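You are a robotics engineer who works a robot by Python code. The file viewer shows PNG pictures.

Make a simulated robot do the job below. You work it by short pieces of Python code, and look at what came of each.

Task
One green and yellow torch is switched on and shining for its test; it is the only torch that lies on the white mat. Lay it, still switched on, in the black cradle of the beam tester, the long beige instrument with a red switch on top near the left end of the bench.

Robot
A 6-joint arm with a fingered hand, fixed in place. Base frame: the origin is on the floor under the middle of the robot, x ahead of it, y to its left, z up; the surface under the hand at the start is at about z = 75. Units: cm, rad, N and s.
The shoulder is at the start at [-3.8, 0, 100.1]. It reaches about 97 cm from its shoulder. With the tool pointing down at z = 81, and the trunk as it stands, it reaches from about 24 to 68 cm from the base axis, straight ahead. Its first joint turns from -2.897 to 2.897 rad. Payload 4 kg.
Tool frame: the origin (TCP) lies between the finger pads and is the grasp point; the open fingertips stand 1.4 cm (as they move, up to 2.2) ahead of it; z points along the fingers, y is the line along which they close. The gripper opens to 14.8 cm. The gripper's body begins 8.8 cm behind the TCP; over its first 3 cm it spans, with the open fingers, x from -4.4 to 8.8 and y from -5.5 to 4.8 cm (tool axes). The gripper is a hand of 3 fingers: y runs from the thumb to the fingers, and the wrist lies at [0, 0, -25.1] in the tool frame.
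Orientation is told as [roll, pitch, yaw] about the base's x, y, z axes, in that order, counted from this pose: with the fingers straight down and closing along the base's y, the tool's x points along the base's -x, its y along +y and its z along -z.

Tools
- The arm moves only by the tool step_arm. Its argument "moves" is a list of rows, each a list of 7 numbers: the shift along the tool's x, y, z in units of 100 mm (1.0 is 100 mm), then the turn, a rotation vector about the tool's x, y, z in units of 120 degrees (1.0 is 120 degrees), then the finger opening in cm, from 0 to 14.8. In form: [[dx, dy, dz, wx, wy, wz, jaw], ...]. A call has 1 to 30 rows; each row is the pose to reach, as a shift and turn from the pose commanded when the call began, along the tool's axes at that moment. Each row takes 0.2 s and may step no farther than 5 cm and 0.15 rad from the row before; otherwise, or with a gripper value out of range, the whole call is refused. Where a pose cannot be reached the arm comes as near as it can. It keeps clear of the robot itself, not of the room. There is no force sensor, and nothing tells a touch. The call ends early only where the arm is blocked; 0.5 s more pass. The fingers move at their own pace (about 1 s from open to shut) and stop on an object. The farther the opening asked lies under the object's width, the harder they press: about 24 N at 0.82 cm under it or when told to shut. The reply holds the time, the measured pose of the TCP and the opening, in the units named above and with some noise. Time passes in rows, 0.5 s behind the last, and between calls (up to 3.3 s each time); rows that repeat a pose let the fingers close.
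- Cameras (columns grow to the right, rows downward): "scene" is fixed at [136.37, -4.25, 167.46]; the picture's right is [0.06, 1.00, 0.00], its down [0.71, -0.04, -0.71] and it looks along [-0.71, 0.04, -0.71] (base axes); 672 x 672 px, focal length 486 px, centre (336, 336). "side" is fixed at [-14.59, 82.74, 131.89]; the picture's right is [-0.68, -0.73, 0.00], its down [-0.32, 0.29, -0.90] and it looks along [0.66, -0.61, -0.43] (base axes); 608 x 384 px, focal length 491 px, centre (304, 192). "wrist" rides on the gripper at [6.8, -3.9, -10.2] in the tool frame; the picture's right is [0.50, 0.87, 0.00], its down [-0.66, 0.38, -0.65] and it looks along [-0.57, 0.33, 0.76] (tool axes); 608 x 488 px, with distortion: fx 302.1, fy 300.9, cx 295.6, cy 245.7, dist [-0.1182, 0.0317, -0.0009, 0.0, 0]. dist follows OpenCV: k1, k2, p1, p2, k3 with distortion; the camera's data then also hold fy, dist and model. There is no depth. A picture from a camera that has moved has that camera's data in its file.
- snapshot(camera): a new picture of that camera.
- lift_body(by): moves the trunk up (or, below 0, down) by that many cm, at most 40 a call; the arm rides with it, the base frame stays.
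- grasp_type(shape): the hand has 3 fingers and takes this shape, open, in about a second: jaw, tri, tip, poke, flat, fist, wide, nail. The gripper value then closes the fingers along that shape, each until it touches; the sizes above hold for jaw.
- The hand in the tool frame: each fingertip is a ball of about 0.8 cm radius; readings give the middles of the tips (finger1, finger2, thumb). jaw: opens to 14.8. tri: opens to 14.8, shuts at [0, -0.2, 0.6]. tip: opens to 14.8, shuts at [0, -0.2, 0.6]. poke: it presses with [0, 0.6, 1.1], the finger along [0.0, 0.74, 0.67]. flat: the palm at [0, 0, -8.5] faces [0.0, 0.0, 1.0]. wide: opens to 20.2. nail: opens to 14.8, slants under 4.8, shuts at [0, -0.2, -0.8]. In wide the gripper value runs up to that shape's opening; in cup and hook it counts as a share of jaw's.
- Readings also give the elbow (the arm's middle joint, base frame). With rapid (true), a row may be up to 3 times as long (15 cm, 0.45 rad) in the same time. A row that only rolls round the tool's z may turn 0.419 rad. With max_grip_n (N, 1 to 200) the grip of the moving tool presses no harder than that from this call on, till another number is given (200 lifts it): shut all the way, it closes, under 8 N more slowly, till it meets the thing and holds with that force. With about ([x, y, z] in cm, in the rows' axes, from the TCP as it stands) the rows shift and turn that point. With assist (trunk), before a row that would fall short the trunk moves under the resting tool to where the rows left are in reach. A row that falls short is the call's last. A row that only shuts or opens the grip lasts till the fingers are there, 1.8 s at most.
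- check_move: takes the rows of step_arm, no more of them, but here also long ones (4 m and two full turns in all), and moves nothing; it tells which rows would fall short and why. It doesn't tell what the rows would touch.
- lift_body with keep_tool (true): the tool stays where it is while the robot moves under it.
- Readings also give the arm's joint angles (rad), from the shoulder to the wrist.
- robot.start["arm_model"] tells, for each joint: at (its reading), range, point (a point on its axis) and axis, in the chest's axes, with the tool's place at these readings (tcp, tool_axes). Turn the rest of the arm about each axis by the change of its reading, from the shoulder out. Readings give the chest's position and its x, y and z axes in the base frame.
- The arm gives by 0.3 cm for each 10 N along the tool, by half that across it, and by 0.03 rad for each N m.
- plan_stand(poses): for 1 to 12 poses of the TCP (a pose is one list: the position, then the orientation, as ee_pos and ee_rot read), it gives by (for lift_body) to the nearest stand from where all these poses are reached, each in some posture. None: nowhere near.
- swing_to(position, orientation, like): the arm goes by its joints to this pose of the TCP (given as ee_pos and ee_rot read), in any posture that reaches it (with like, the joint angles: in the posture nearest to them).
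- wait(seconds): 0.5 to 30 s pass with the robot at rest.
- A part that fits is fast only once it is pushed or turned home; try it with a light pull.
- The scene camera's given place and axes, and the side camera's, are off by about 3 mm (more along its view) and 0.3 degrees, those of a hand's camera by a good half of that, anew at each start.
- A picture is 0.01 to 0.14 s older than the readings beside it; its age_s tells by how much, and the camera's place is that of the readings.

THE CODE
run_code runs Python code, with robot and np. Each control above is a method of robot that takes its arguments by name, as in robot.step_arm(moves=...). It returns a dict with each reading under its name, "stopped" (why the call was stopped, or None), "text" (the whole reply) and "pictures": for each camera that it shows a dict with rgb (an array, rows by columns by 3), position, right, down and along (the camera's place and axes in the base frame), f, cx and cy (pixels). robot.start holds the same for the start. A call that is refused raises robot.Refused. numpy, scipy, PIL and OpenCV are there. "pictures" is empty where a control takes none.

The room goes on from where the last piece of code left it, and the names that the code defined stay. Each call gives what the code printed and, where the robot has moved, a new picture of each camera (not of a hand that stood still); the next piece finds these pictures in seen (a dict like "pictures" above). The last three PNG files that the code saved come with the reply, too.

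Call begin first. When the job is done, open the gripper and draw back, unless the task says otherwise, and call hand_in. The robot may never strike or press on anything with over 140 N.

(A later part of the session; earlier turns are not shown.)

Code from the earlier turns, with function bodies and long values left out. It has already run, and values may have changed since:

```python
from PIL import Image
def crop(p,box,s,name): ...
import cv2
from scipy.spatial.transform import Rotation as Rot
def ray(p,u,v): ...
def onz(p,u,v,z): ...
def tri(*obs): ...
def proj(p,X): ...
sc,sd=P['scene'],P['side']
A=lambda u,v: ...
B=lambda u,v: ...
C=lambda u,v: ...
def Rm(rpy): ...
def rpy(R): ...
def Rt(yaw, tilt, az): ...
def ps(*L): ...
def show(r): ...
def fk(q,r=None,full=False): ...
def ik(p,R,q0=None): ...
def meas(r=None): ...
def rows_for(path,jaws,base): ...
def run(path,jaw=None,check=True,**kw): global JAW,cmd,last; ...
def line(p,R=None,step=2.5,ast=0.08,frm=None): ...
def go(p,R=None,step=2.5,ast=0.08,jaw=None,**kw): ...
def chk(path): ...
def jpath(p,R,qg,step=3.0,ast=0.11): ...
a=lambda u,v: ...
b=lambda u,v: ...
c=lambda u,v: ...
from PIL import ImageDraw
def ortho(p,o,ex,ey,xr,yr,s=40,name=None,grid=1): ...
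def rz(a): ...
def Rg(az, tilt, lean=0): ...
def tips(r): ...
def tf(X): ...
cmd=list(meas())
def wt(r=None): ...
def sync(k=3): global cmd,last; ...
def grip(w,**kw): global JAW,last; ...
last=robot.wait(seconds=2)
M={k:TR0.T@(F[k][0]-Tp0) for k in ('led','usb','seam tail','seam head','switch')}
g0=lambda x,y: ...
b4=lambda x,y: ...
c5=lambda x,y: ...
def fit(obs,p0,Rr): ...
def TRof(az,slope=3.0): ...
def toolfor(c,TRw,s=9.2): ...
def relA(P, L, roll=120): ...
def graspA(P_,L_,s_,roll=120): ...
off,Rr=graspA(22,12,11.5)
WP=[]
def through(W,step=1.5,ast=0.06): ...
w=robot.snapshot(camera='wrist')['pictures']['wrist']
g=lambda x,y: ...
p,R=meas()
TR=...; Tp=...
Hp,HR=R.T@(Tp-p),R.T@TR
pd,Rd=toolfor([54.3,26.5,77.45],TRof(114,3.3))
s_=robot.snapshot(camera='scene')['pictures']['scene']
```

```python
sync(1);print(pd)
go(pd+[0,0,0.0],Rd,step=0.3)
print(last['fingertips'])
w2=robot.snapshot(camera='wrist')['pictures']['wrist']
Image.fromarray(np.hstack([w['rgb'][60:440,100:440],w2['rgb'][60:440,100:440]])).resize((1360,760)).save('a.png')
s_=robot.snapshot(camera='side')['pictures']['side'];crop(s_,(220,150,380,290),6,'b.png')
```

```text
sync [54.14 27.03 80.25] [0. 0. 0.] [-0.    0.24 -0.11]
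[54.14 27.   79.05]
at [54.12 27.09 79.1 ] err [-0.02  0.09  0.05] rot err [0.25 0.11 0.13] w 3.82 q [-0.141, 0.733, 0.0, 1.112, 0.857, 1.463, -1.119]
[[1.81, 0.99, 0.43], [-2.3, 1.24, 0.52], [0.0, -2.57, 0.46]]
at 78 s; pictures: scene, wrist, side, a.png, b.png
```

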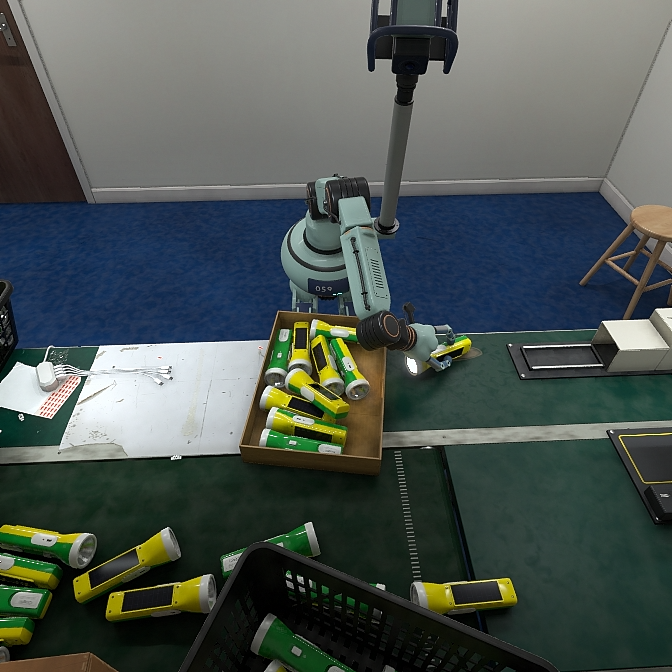

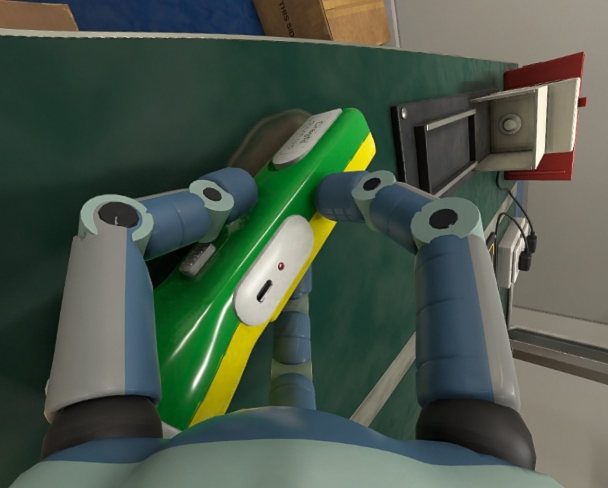

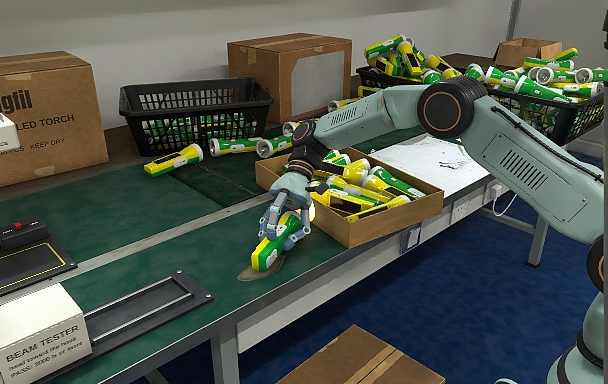

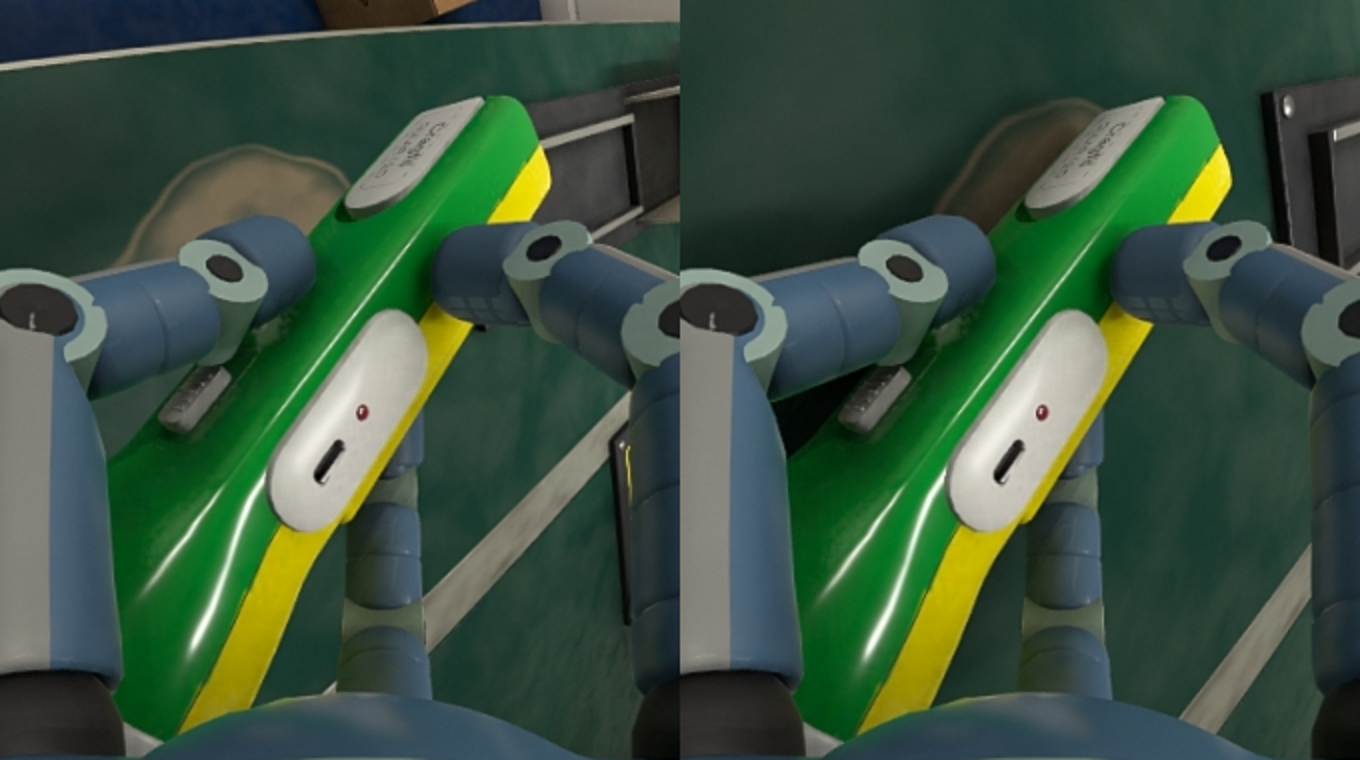

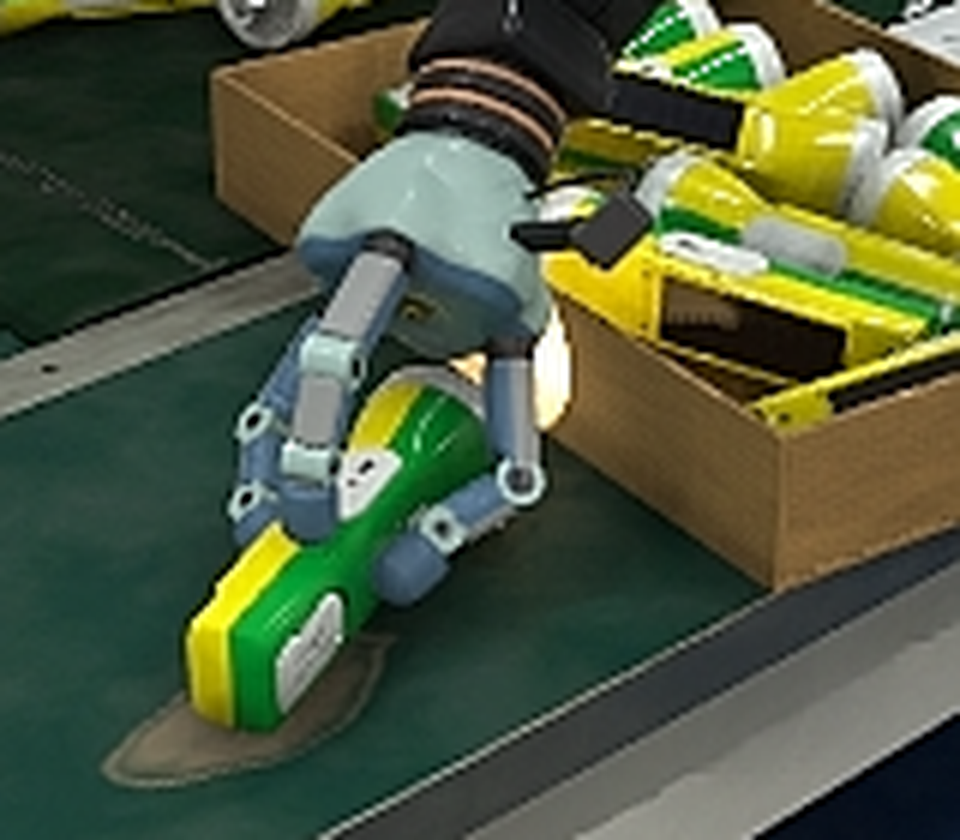

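```python
def track(a,b,uv,r=9):
    ga=cv2.cvtColor(a['rgb'],cv2.COLOR_RGB2GRAY);gb=cv2.cvtColor(b['rgb'],cv2.COLOR_RGB2GRAY)
    p0=np.float32(uv).reshape(-1,1,2)
    p1,st,_=cv2.calcOpticalFlowPyrLK(ga,gb,p0,None,winSize=(2*r+1,2*r+1),maxLevel=2);return (p1-p0)[:,0]
for k in range(3):
    go(cmd[0]-[0,0,0.15],step=0.3)
    w3=robot.snapshot(camera='wrist')['pictures']['wrist']
    d=track(w2,w3,[(281,266),(264,291),(326,130)]);print(d.ravel(),last['fingertips'])
    if np.abs(d).max()>0.7: break
```

```text
at [54.08 27.06 78.92] err [-0.06  0.06  0.02] rot err [0.19 0.07 0.22] w 3.82 q [-0.141, 0.733, 0.0, 1.114, 0.857, 1.459, -1.121]
[ 0.34 -0.21  0.48 -0.21 -0.73  0.3 ] [[1.81, 0.99, 0.43], [-2.3, 1.24, 0.52], [0.0, -2.57, 0.46]]
at 78 s; pictures: scene, wrist, side
```

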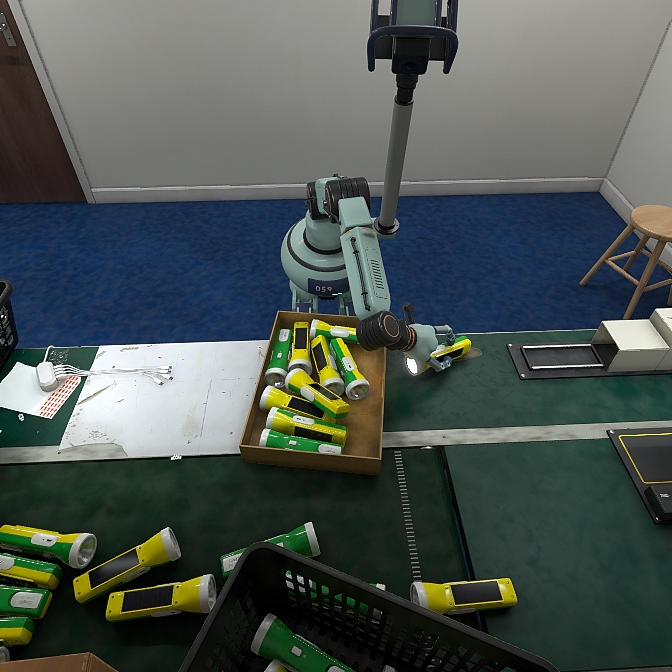

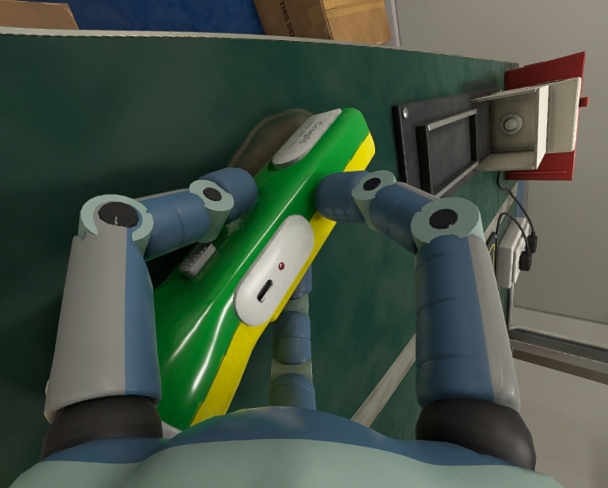

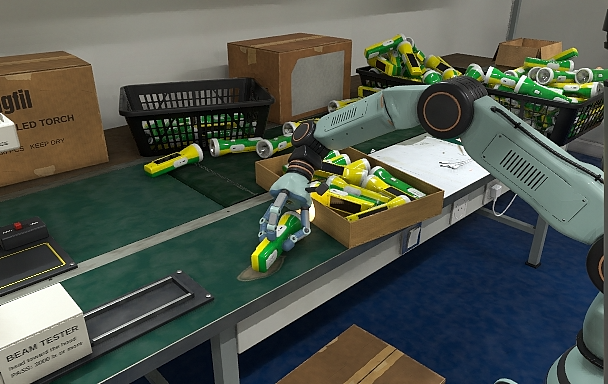

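```python
go(cmd[0]-[0,0,0.1],step=0.3)
for wv in (4.2,5.0,6.8): grip(wv)
w=robot.snapshot(camera='wrist')['pictures']['wrist']
crop(w,(100,60,440,440),3,'a.png')
```

```text
at [54.22 27.11 78.93] err [0.08 0.11 0.13] rot err [ 0.19 -0.06  0.19] w 3.82 q [-0.141, 0.735, 0.0, 1.114, 0.857, 1.459, -1.122]
None 4.13 [[1.86, 1.09, 0.46], [-2.34, 1.32, 0.51], [-0.06, -2.84, 0.49]] [54.22, 27.09, 78.93] [0.62, 0.746, -0.344]
None 5.04 [[2.79, 1.52, 0.57], [-2.82, 1.57, 0.48], [-0.02, -3.21, 0.55]] [54.21, 27.1, 78.9] [0.62, 0.746, -0.342]
None 6.84 [[3.48, 2.09, 0.64], [-3.66, 2.14, 0.59], [-0.03, -4.16, 0.6]] [54.21, 27.1, 78.9] [0.62, 0.746, -0.342]
at 81 s; pictures: scene, wrist, side, a.png
```

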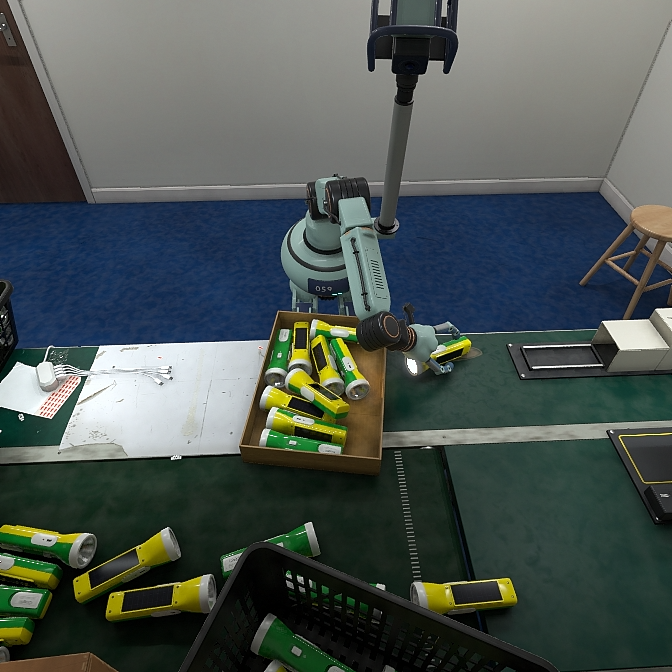

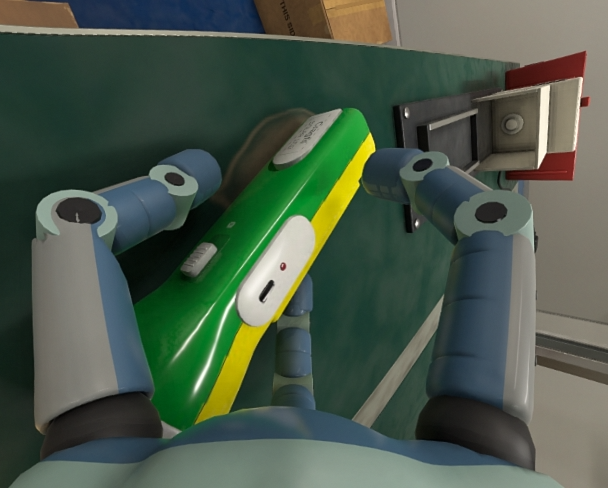

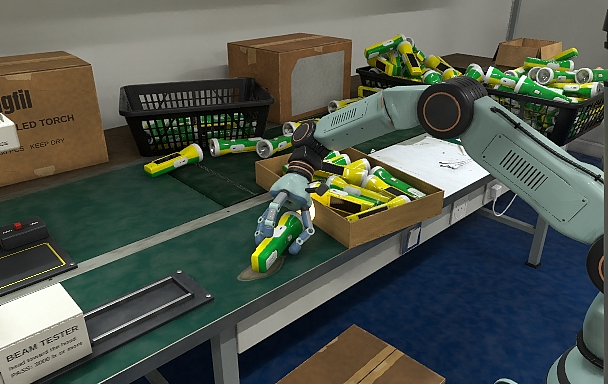

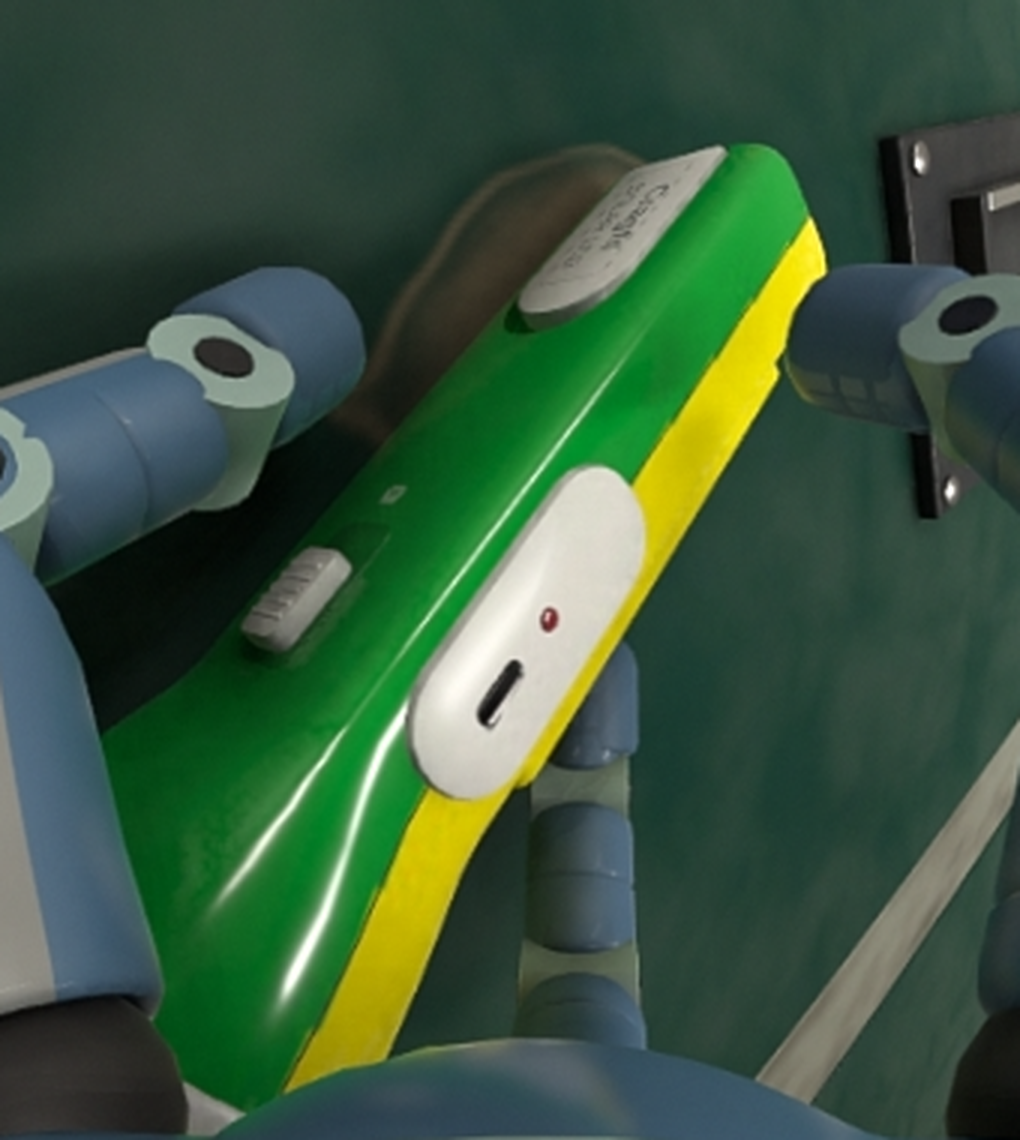

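```python
p,R=meas()
T2p,T2R=fit([('led',g(549,620)),('usb',g(500,694)),('seam tail',g(809,217)),('switch',g(287,596)),('panel tail',g(725,148)),('solar head',g(530,783))],p+R@Hp,R@HR)
print(T2p,T2R,np.degrees(np.arctan2(T2R[1,0],T2R[0,0])))
cmd=list(meas())
go(cmd[0]+[0,0,4],step=0.8)
go(cmd[0]+[0,0,9],step=2)
TRc=TRof(-90);Rc=TRc@Rr
path=jpath([53,48,92],Rc,[-.7,.6,0,.9,0,1,1.7])
print(np.array([p for p,_ in path])[::3])
```

```text
res [-0.03 -0.26  0.26 -0.23  0.07 -0.59  0.49  0.05 -0.1   0.35 -0.76  0.65]
[58.09 18.3  77.95] [[-0.41 -0.91 -0.02]
 [ 0.91 -0.41  0.06]
 [-0.06  0.    1.  ]] 114.25489246006016
at [54.19 27.12 82.99] err [-0.02  0.02  0.09] rot err [-0.06  0.2   0.  ] w 6.85 q [-0.143, 0.682, 0.0, 1.091, 0.85, 1.506, -1.063]
at [54.12 27.11 92.02] err [-0.09  0.01  0.12] rot err [-0.08  0.15  0.  ] w 6.85 q [-0.15, 0.607, 0.0, 0.965, 0.85, 1.634, -0.908]
q [-0.15  0.62  0.    0.96  0.85  1.63 -0.91] [-0.72  0.55  0.    0.96  0.07  1.02  1.66] 1.5921210979480882e-14
[[54.11 28.04 91.39]
 [53.88 30.76 90.11]
 [53.73 33.4  89.22]
 [53.66 36.05 88.76]
 [53.63 38.78 88.79]
 [53.57 41.66 89.33]
 [53.4  44.72 90.4 ]
 [53.   48.   92.  ]]
at 84 s; pictures: scene, wrist, side
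```

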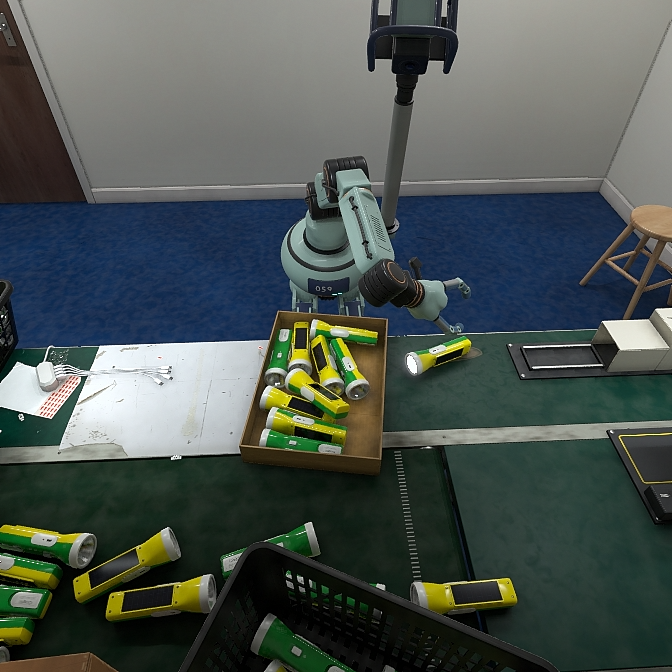

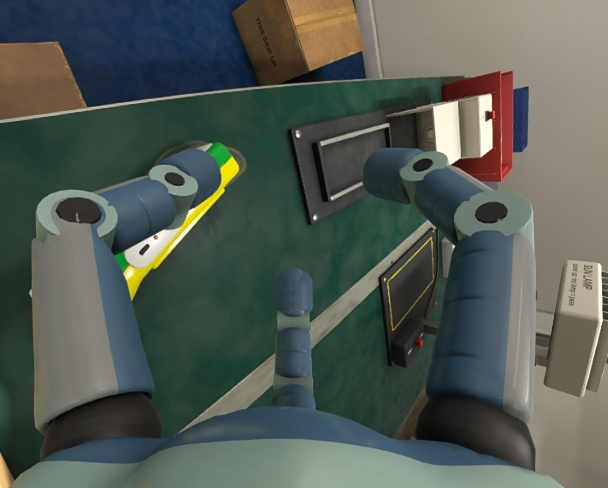

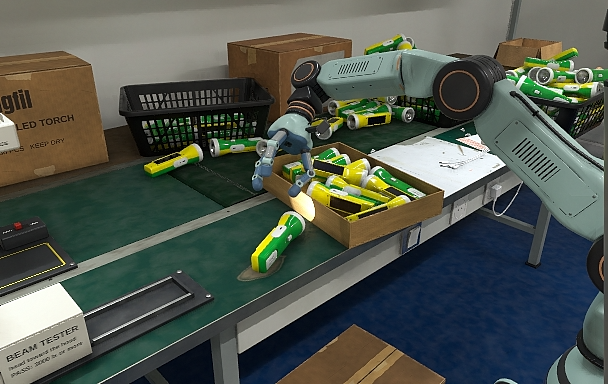

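```python
print('lamp',tri((seen['wrist'],562,262),(sd,17,127)),tri((seen['wrist'],570,300),(sd,8,135)))
run(path,jaw=12)
C1=robot.snapshot(camera='wrist')['pictures']['wrist']
go([56,55.5,85],Rc,step=1.5)
C2=robot.snapshot(camera='wrist')['pictures']['wrist']
Image.fromarray(C1['rgb']).resize((1216,976),Image.LANCZOS).save('a.png')
Image.fromarray(C2['rgb']).resize((1216,976),Image.LANCZOS).save('b.png')
```

```text
lamp (array([ 74.05,  65.1 , 103.67]), array([3.04, 3.04])) (array([ 79.49,  65.61, 103.21]), array([0.96, 0.96]))
at [53.11 48.2  91.88] err [ 0.11  0.2  -0.12] rot err [-0.36  0.29 -0.  ] w 11.83 q [-0.717, 0.56, 0.0, 0.941, 0.066, 1.035, 1.66]
at [56.07 55.59 84.73] err [ 0.07  0.09 -0.27] rot err [-0.21  0.24 -0.3 ] w 11.83 q [-0.757, 0.962, 0.0, 0.384, 0.033, 1.185, 1.721]
at 91 s; pictures: scene, wrist, side, a.png, b.png
```

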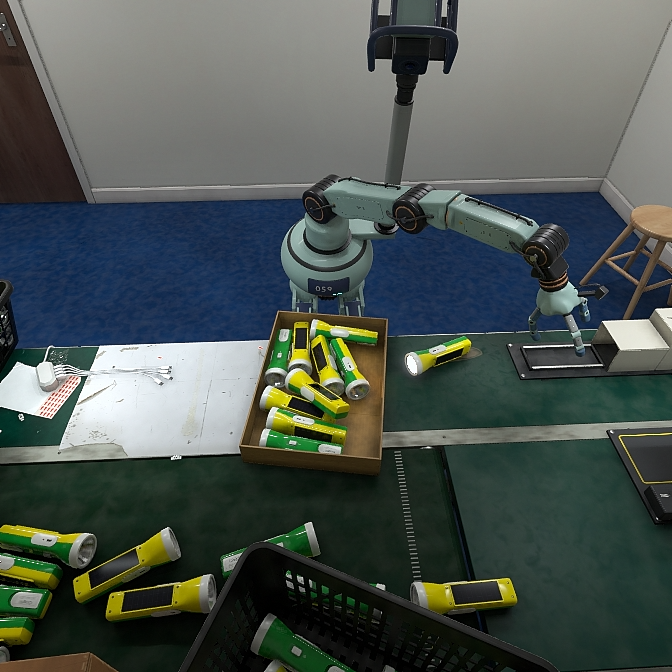

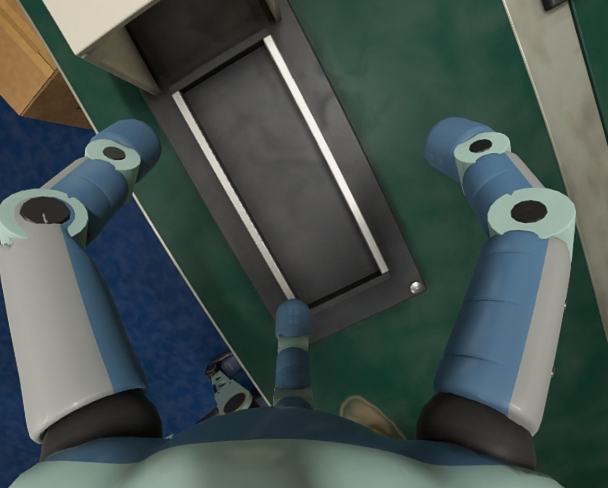

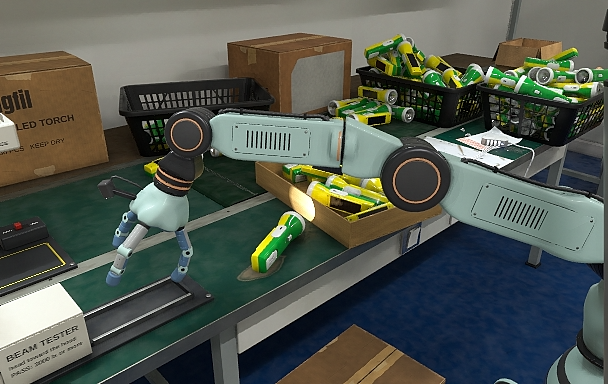

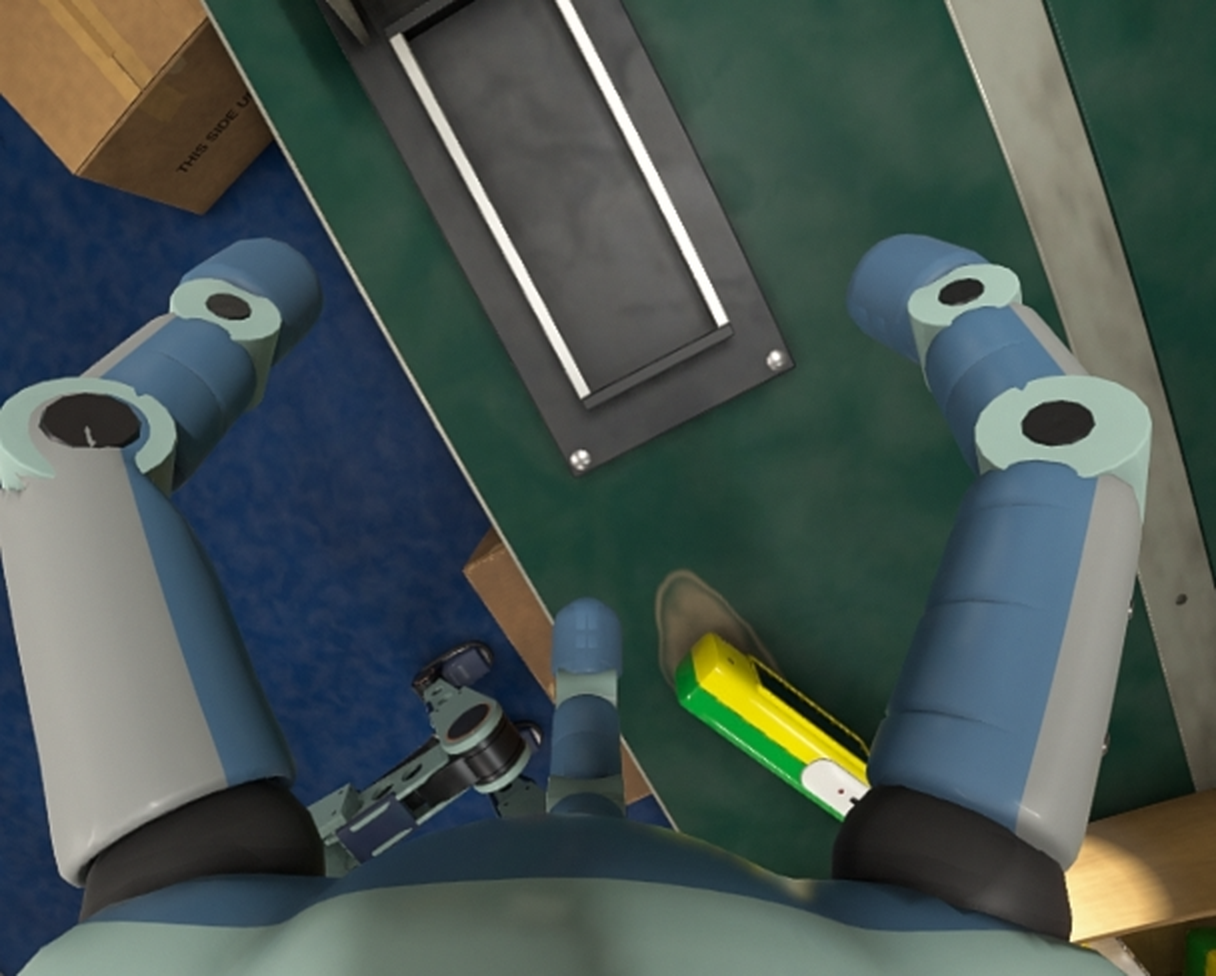

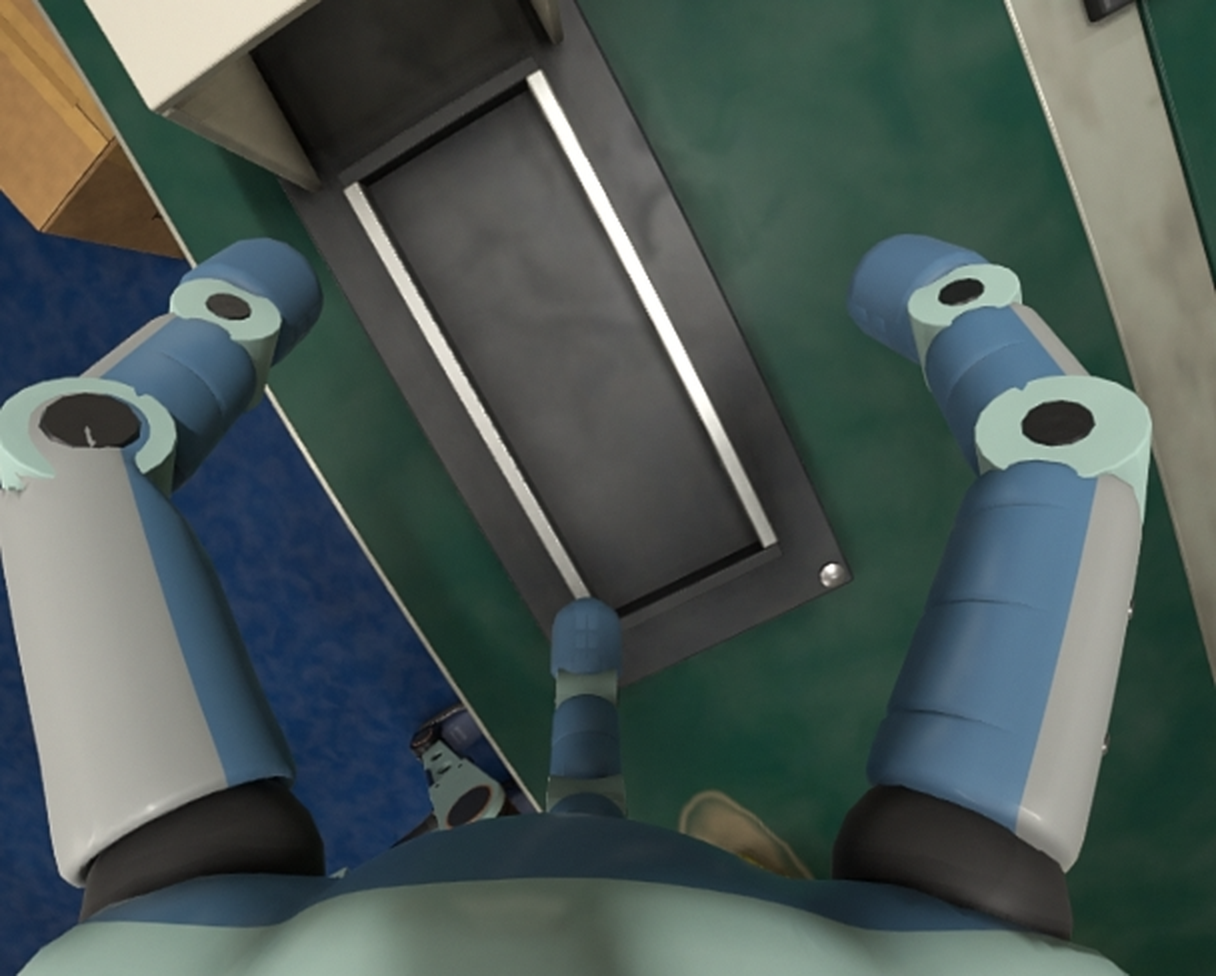

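```python
grip(5.5)
C3=robot.snapshot(camera='wrist')['pictures']['wrist']
c1=lambda x,y:(C1,x/2-.5,y/2-.5);c2=lambda x,y:(C2,x/2-.5,y/2-.5)
print('near head',tri(c1(396,37),c2(352,187),B(555,324),C(467,553)),tri(c1(396,37),c2(352,187)))
print('far tail',tri(c1(722,325),c2(769,544),B(262,438),C(860,236)),tri(c1(722,325),c2(769,544)))
print('screw',tri(c1(775,358),c2(831,574)))
print('plate corner',tri(c1(793,366),c2(852,579)))
X=np.array([1.,0,0]);Y=np.array([0,1.,0])
ortho(C2,[0,0,76.8],Y,-X,(44,70),(-63,-49),45,'a.png')
ortho(C1,[0,0,76.8],Y,-X,(44,70),(-63,-49),45,'b.png')
ortho(C2,[0,0,75.8],Y,-X,(44,70),(-63,-49),45,'c.png')
```

```text
None 5.45 [[2.89, 1.69, 0.5], [-2.89, 1.66, 0.49], [-0.02, -3.64, 0.5]] [56.09, 55.59, 84.7] [-0.279, 0.392, -2.644]
near head (array([52.58, 66.4 , 76.76]), array([0.2 , 0.17, 0.28, 0.12])) (array([52.43, 66.34, 76.59]), array([0.01, 0.01]))
far tail (array([59.44, 48.76, 76.81]), array([0.12, 0.11, 0.16, 0.17])) (array([59.36, 48.72, 76.56]), array([0., 0.]))
screw (array([61.05, 46.21, 75.9 ]), array([0.01, 0.01]))
plate corner (array([61.76, 45.43, 75.53]), array([0.02, 0.02]))
at 93 s; pictures: scene, wrist, side, a.png, b.png, c.png
```

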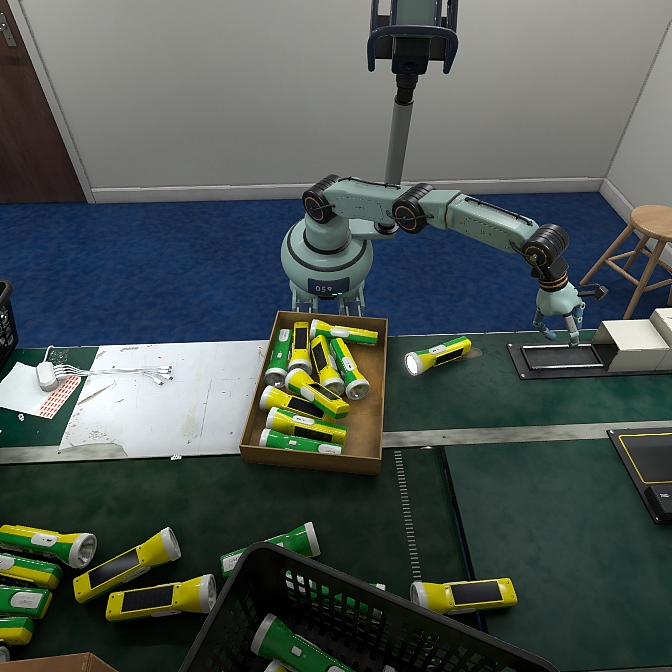

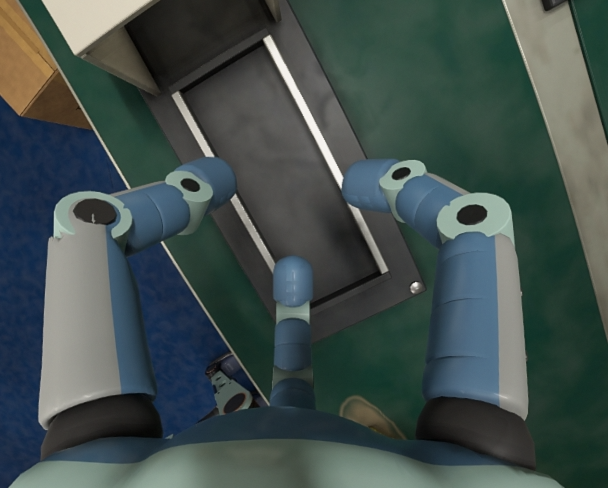

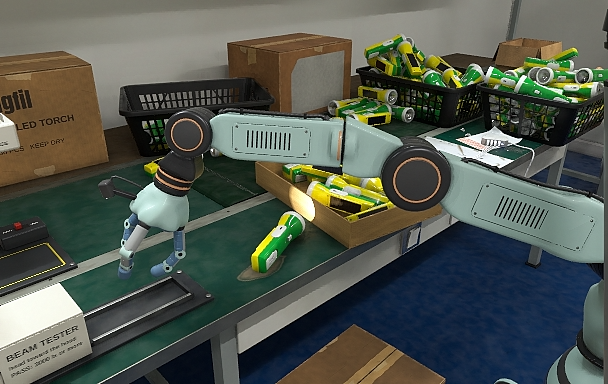

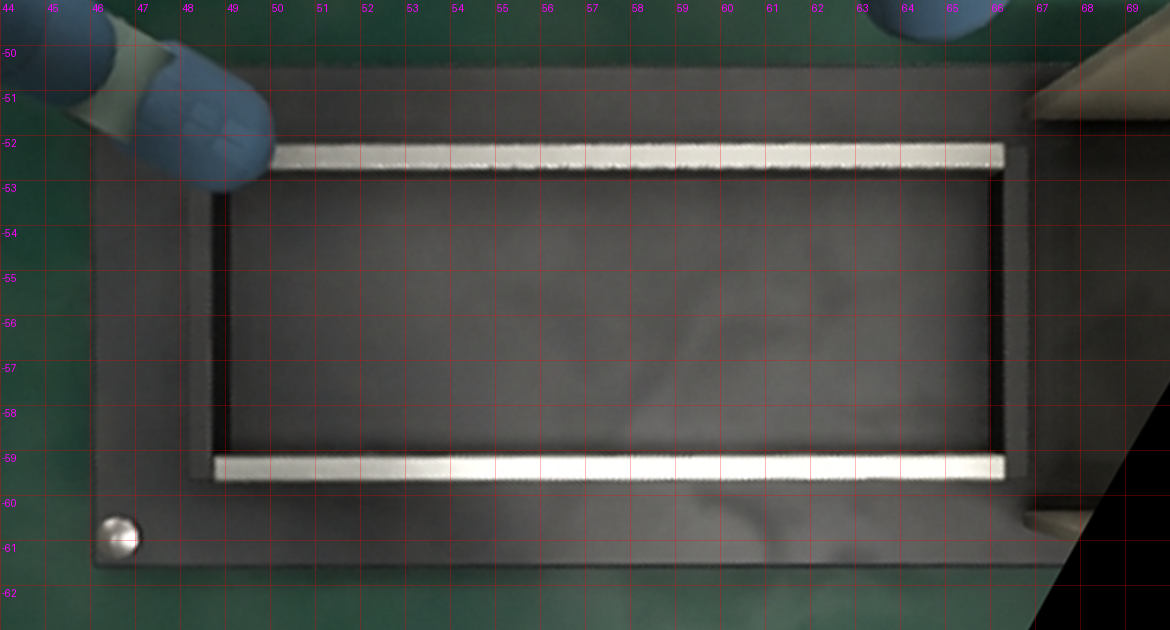

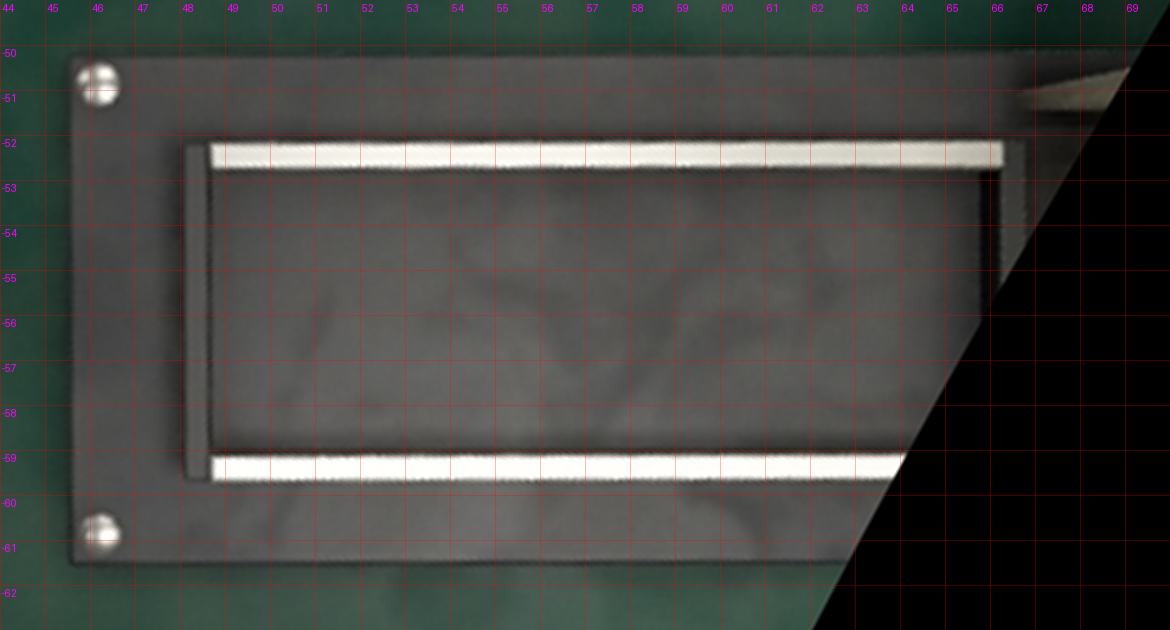

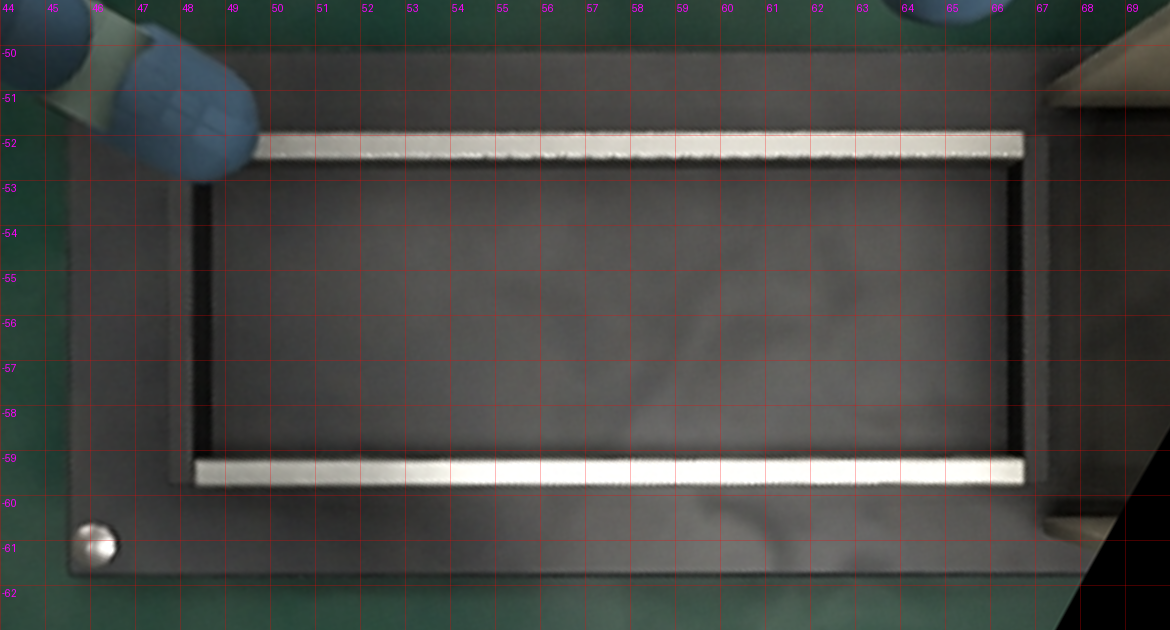

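```python
go([53,47,89],Rc,step=2,jaw=6.8)
def graspA2(P_,L_,s_,z1):
    Rr=relA(P_,L_,120);tp=tips(2.85)@Rr.T
    return np.array([s_,-0.1,z1])-np.array([tp[0,0],(tp[0,1]+tp[1:,1].mean())/2,tp[0,2]]),Rr
for P_,L_,s_ in ((18,12,11.8),(18,14,11.8),(20,12,11.8),(16,16,11.8),(20,13,11.6)):
    off,Rr=graspA2(P_,L_,s_,1.15)
    print(P_,L_,s_,'tips',(tips(2.85)@Rr.T+off).ravel())
    print('   mid',*ik(T2p+T2R@off,T2R@Rr,[-.6,.8,0,.9,-.4,1.5,-2]),ik(T2p+T2R@off+[0,0,5],T2R@Rr,[-.6,.8,0,.9,-.4,1.5,-2])[0][3])
    for dz in (0,2):
        print('   cradle',dz,*ik(np.array([56.1,66.1,78.72+dz])+TRc@off,TRc@Rr,[-.7,.8,0,.9,0,1,1.7]))
```

```text
at [53.14 46.7  88.87] err [ 0.14 -0.3  -0.13] rot err [-0.08  0.11 -0.39] w 6.78 q [-0.691, 0.536, 0.0, 1.068, 0.087, 0.929, 1.627]
18 12 11.8 tips [11.8   1.99  1.15 14.15 -2.03 -0.48  9.45 -2.35  1.01]
   mid [-0.65  0.9   0.    0.65 -0.46  1.7  -1.88] 1.5586982057193842e-10 0.4980989883767242
   cradle 0 [-0.75  0.88  0.    0.69 -0.02  0.99  1.74] 9.81105941787294e-12
   cradle 2 [-0.76  0.88  0.    0.65 -0.03  1.05  1.74] 2.600809267078338e-14
18 14 11.8 tips [11.8   1.97  1.15 14.15 -1.99 -0.62  9.45 -2.36  0.86]
   mid [-0.65  0.96  0.    0.54 -0.46  1.77 -1.91] 6.324627294828706e-11 0.265034223925694
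   cradle 0 [-0.76  0.85  0.    0.76 -0.06  0.93  1.75] 3.6987251291660306e-15
   cradle 2 [-0.77  0.84  0.    0.72 -0.06  0.98  1.75] 5.767774145850885e-14
20 12 11.8 tips [11.8   1.99  1.15 14.12 -2.02 -0.56  9.48 -2.37  1.09]
   mid [-0.66  0.91  0.    0.64 -0.49  1.71 -1.87] 2.0345754319044182e-10 0.4939539253095183
   cradle 0 [-0.74  0.86  0.    0.75  0.02  0.94  1.7 ] 1.482724859905277e-14
   cradle 2 [-0.75  0.85  0.    0.71  0.01  0.99  1.71] 1.817929979701167e-12
16 16 11.8 tips [11.8   1.95  1.15 14.17 -1.97 -0.68  9.43 -2.34  0.63]
   mid [-0.63  1.04  0.    0.38 -0.43  1.87 -1.96] 2.594709455147306e-10 0.21071455537799397
   cradle 0 [-0.78  0.85  0.    0.77 -0.13  0.92  1.8 ] 4.7857353884398115e-14
   cradle 2 [-0.79  0.84  0.    0.73 -0.13  0.97  1.8 ] 2.4748631573123508e-14
20 13 11.6 tips [11.6   1.98  1.15 13.92 -1.99 -0.63  9.28 -2.37  1.01]
   mid [-0.66  0.94  0.    0.6  -0.49  1.74 -1.89] 3.575734125865961e-14 0.4220880809376604
   cradle 0 [-0.75  0.85  0.    0.77  0.    0.91  1.71] 1.4671133648994245e-14
   cradle 2 [-0.76  0.84  0.    0.73 -0.    0.96  1.72] 3.9139655054252486e-14
at 94 s; pictures: scene, wrist, side
```

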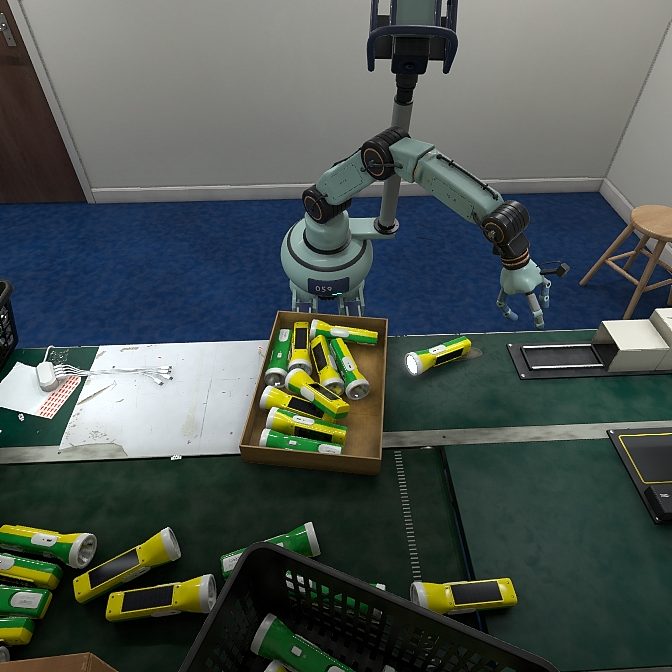

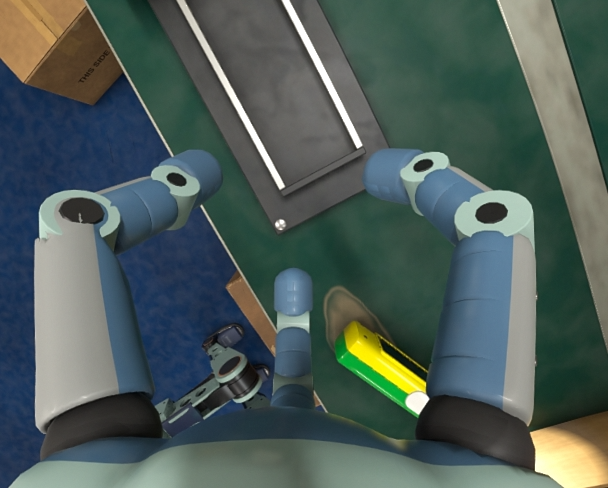

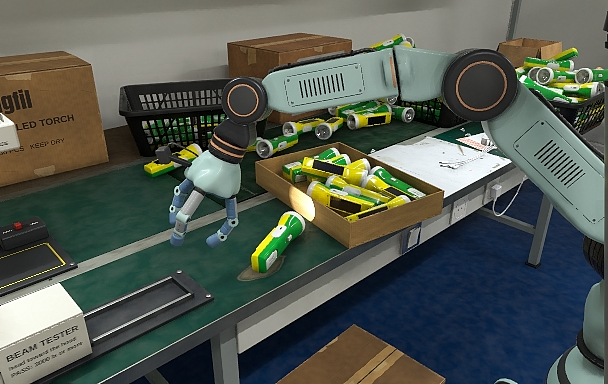

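```python
off,Rr=graspA2(18,11.5,11.8,1.1)
p2=T2p+T2R@off;R2=T2R@Rr
sync(1)
go([51,40,92],step=2)
path=jpath(p2+[-2,-1.5,8],R2,[-.6,.8,0,.7,-.4,1.7,-1.9],ast=0.12)
print(np.array([p for p,_ in path])[::4])
if min(p[2] for p,_ in path)>85.5: run(path,jaw=7.5)
```

```text
sync [53.16 46.71 88.84] [0. 0. 0.] [-0.22 -0.2   0.43]
at [50.97 40.23 92.02] err [-0.03  0.23  0.02] rot err [ 0.17  0.02 -0.05] w 6.78 q [-0.625, 0.337, 0.0, 1.304, 0.138, 0.901, 1.539]
q [-0.62  0.34  0.    1.31  0.14  0.9   1.54] [-0.67  0.74  0.    0.75 -0.47  1.75 -1.89] 1.7628608461156247e-14
[[51.   39.8  91.62]
 [51.06 38.82 90.19]
 [51.19 37.6  88.92]
 [51.37 36.18 87.87]
 [51.59 34.63 87.05]
 [51.79 33.   86.48]
 [51.95 31.34 86.16]
 [52.03 29.7  86.1 ]
 [51.99 28.15 86.28]]
at [51.88 28.48 86.46] err [-0.11  0.33  0.18] rot err [ 0.2  -0.2   0.02] w 7.44 q [-0.675, 0.735, 0.0, 0.747, -0.464, 1.756, -1.881]
at 103 s; pictures: scene, wrist, side
```

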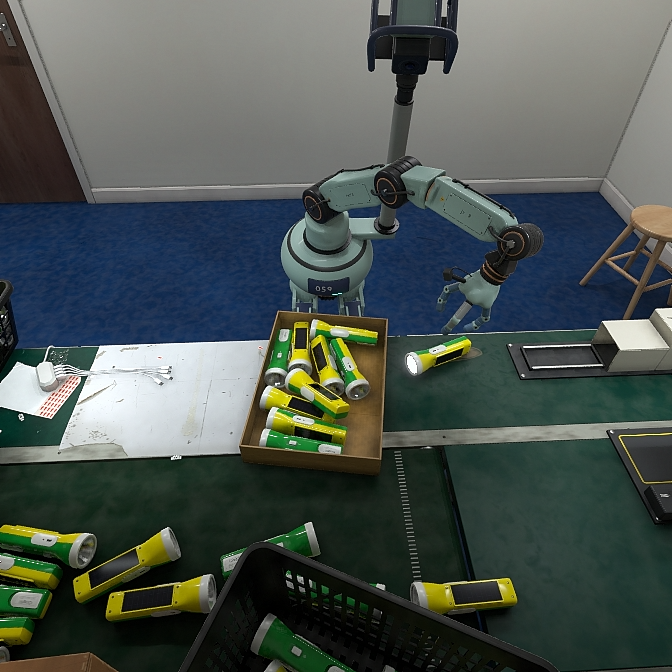

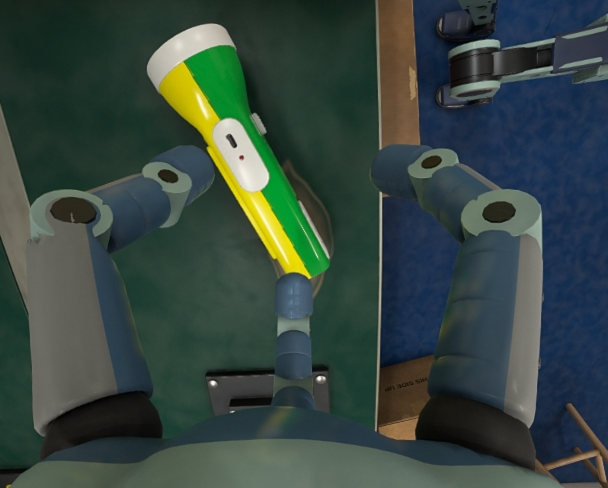

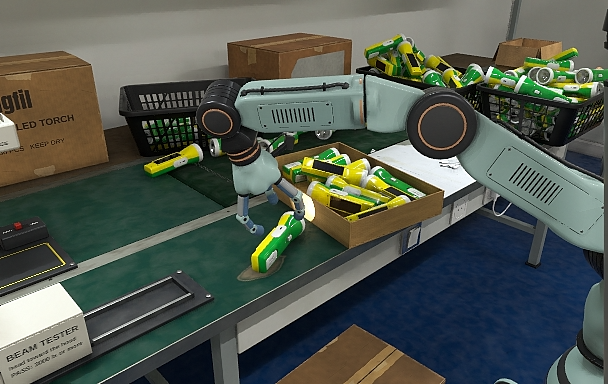

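```python
H1=seen['wrist']
def overlay(pic,Tp,TR,box,s,name,extra=()):
    im=Image.fromarray(pic['rgb']).crop(box);im=im.resize((im.width*s,im.height*s),Image.LANCZOS);d=ImageDraw.Draw(im)
    f=lambda P:[tuple(x) for x in (proj(pic,P)+.5-box[:2])*s]
    an=np.linspace(0,2*np.pi,40)
    for sx in (0,1.4): d.line(f(Tp+np.c_[0*an+sx,2.9*np.cos(an),2.9*np.sin(an)]@TR.T),fill=(255,0,0))
    d.line(f(Tp+np.array([[17,1.6,2],[17,-1.6,2],[17,-1.6,-2],[17,1.6,-2],[17,1.6,2]])@TR.T),fill=(255,0,0))
    for k,m in M.items():
        x,y=f(Tp+TR@m)[0];d.ellipse([x-3,y-3,x+3,y+3],outline=(0,0,255))
    for e in extra: d.line(f(np.array(e)),fill=(0,255,255))
    im.save(name)
overlay(H1,T2p,T2R,(130,10,350,300),4,'a.png')
ortho(H1,T2p,T2R[:,0],T2R[:,1],(-3,20),(-5,5),50,'b.png')
ortho(H1,T2p+T2R[:,2]*2.0,T2R[:,0],T2R[:,1],(-3,20),(-5,5),50,'c.png')
```

```text
at 103 s; pictures: a.png, b.png, c.png
```

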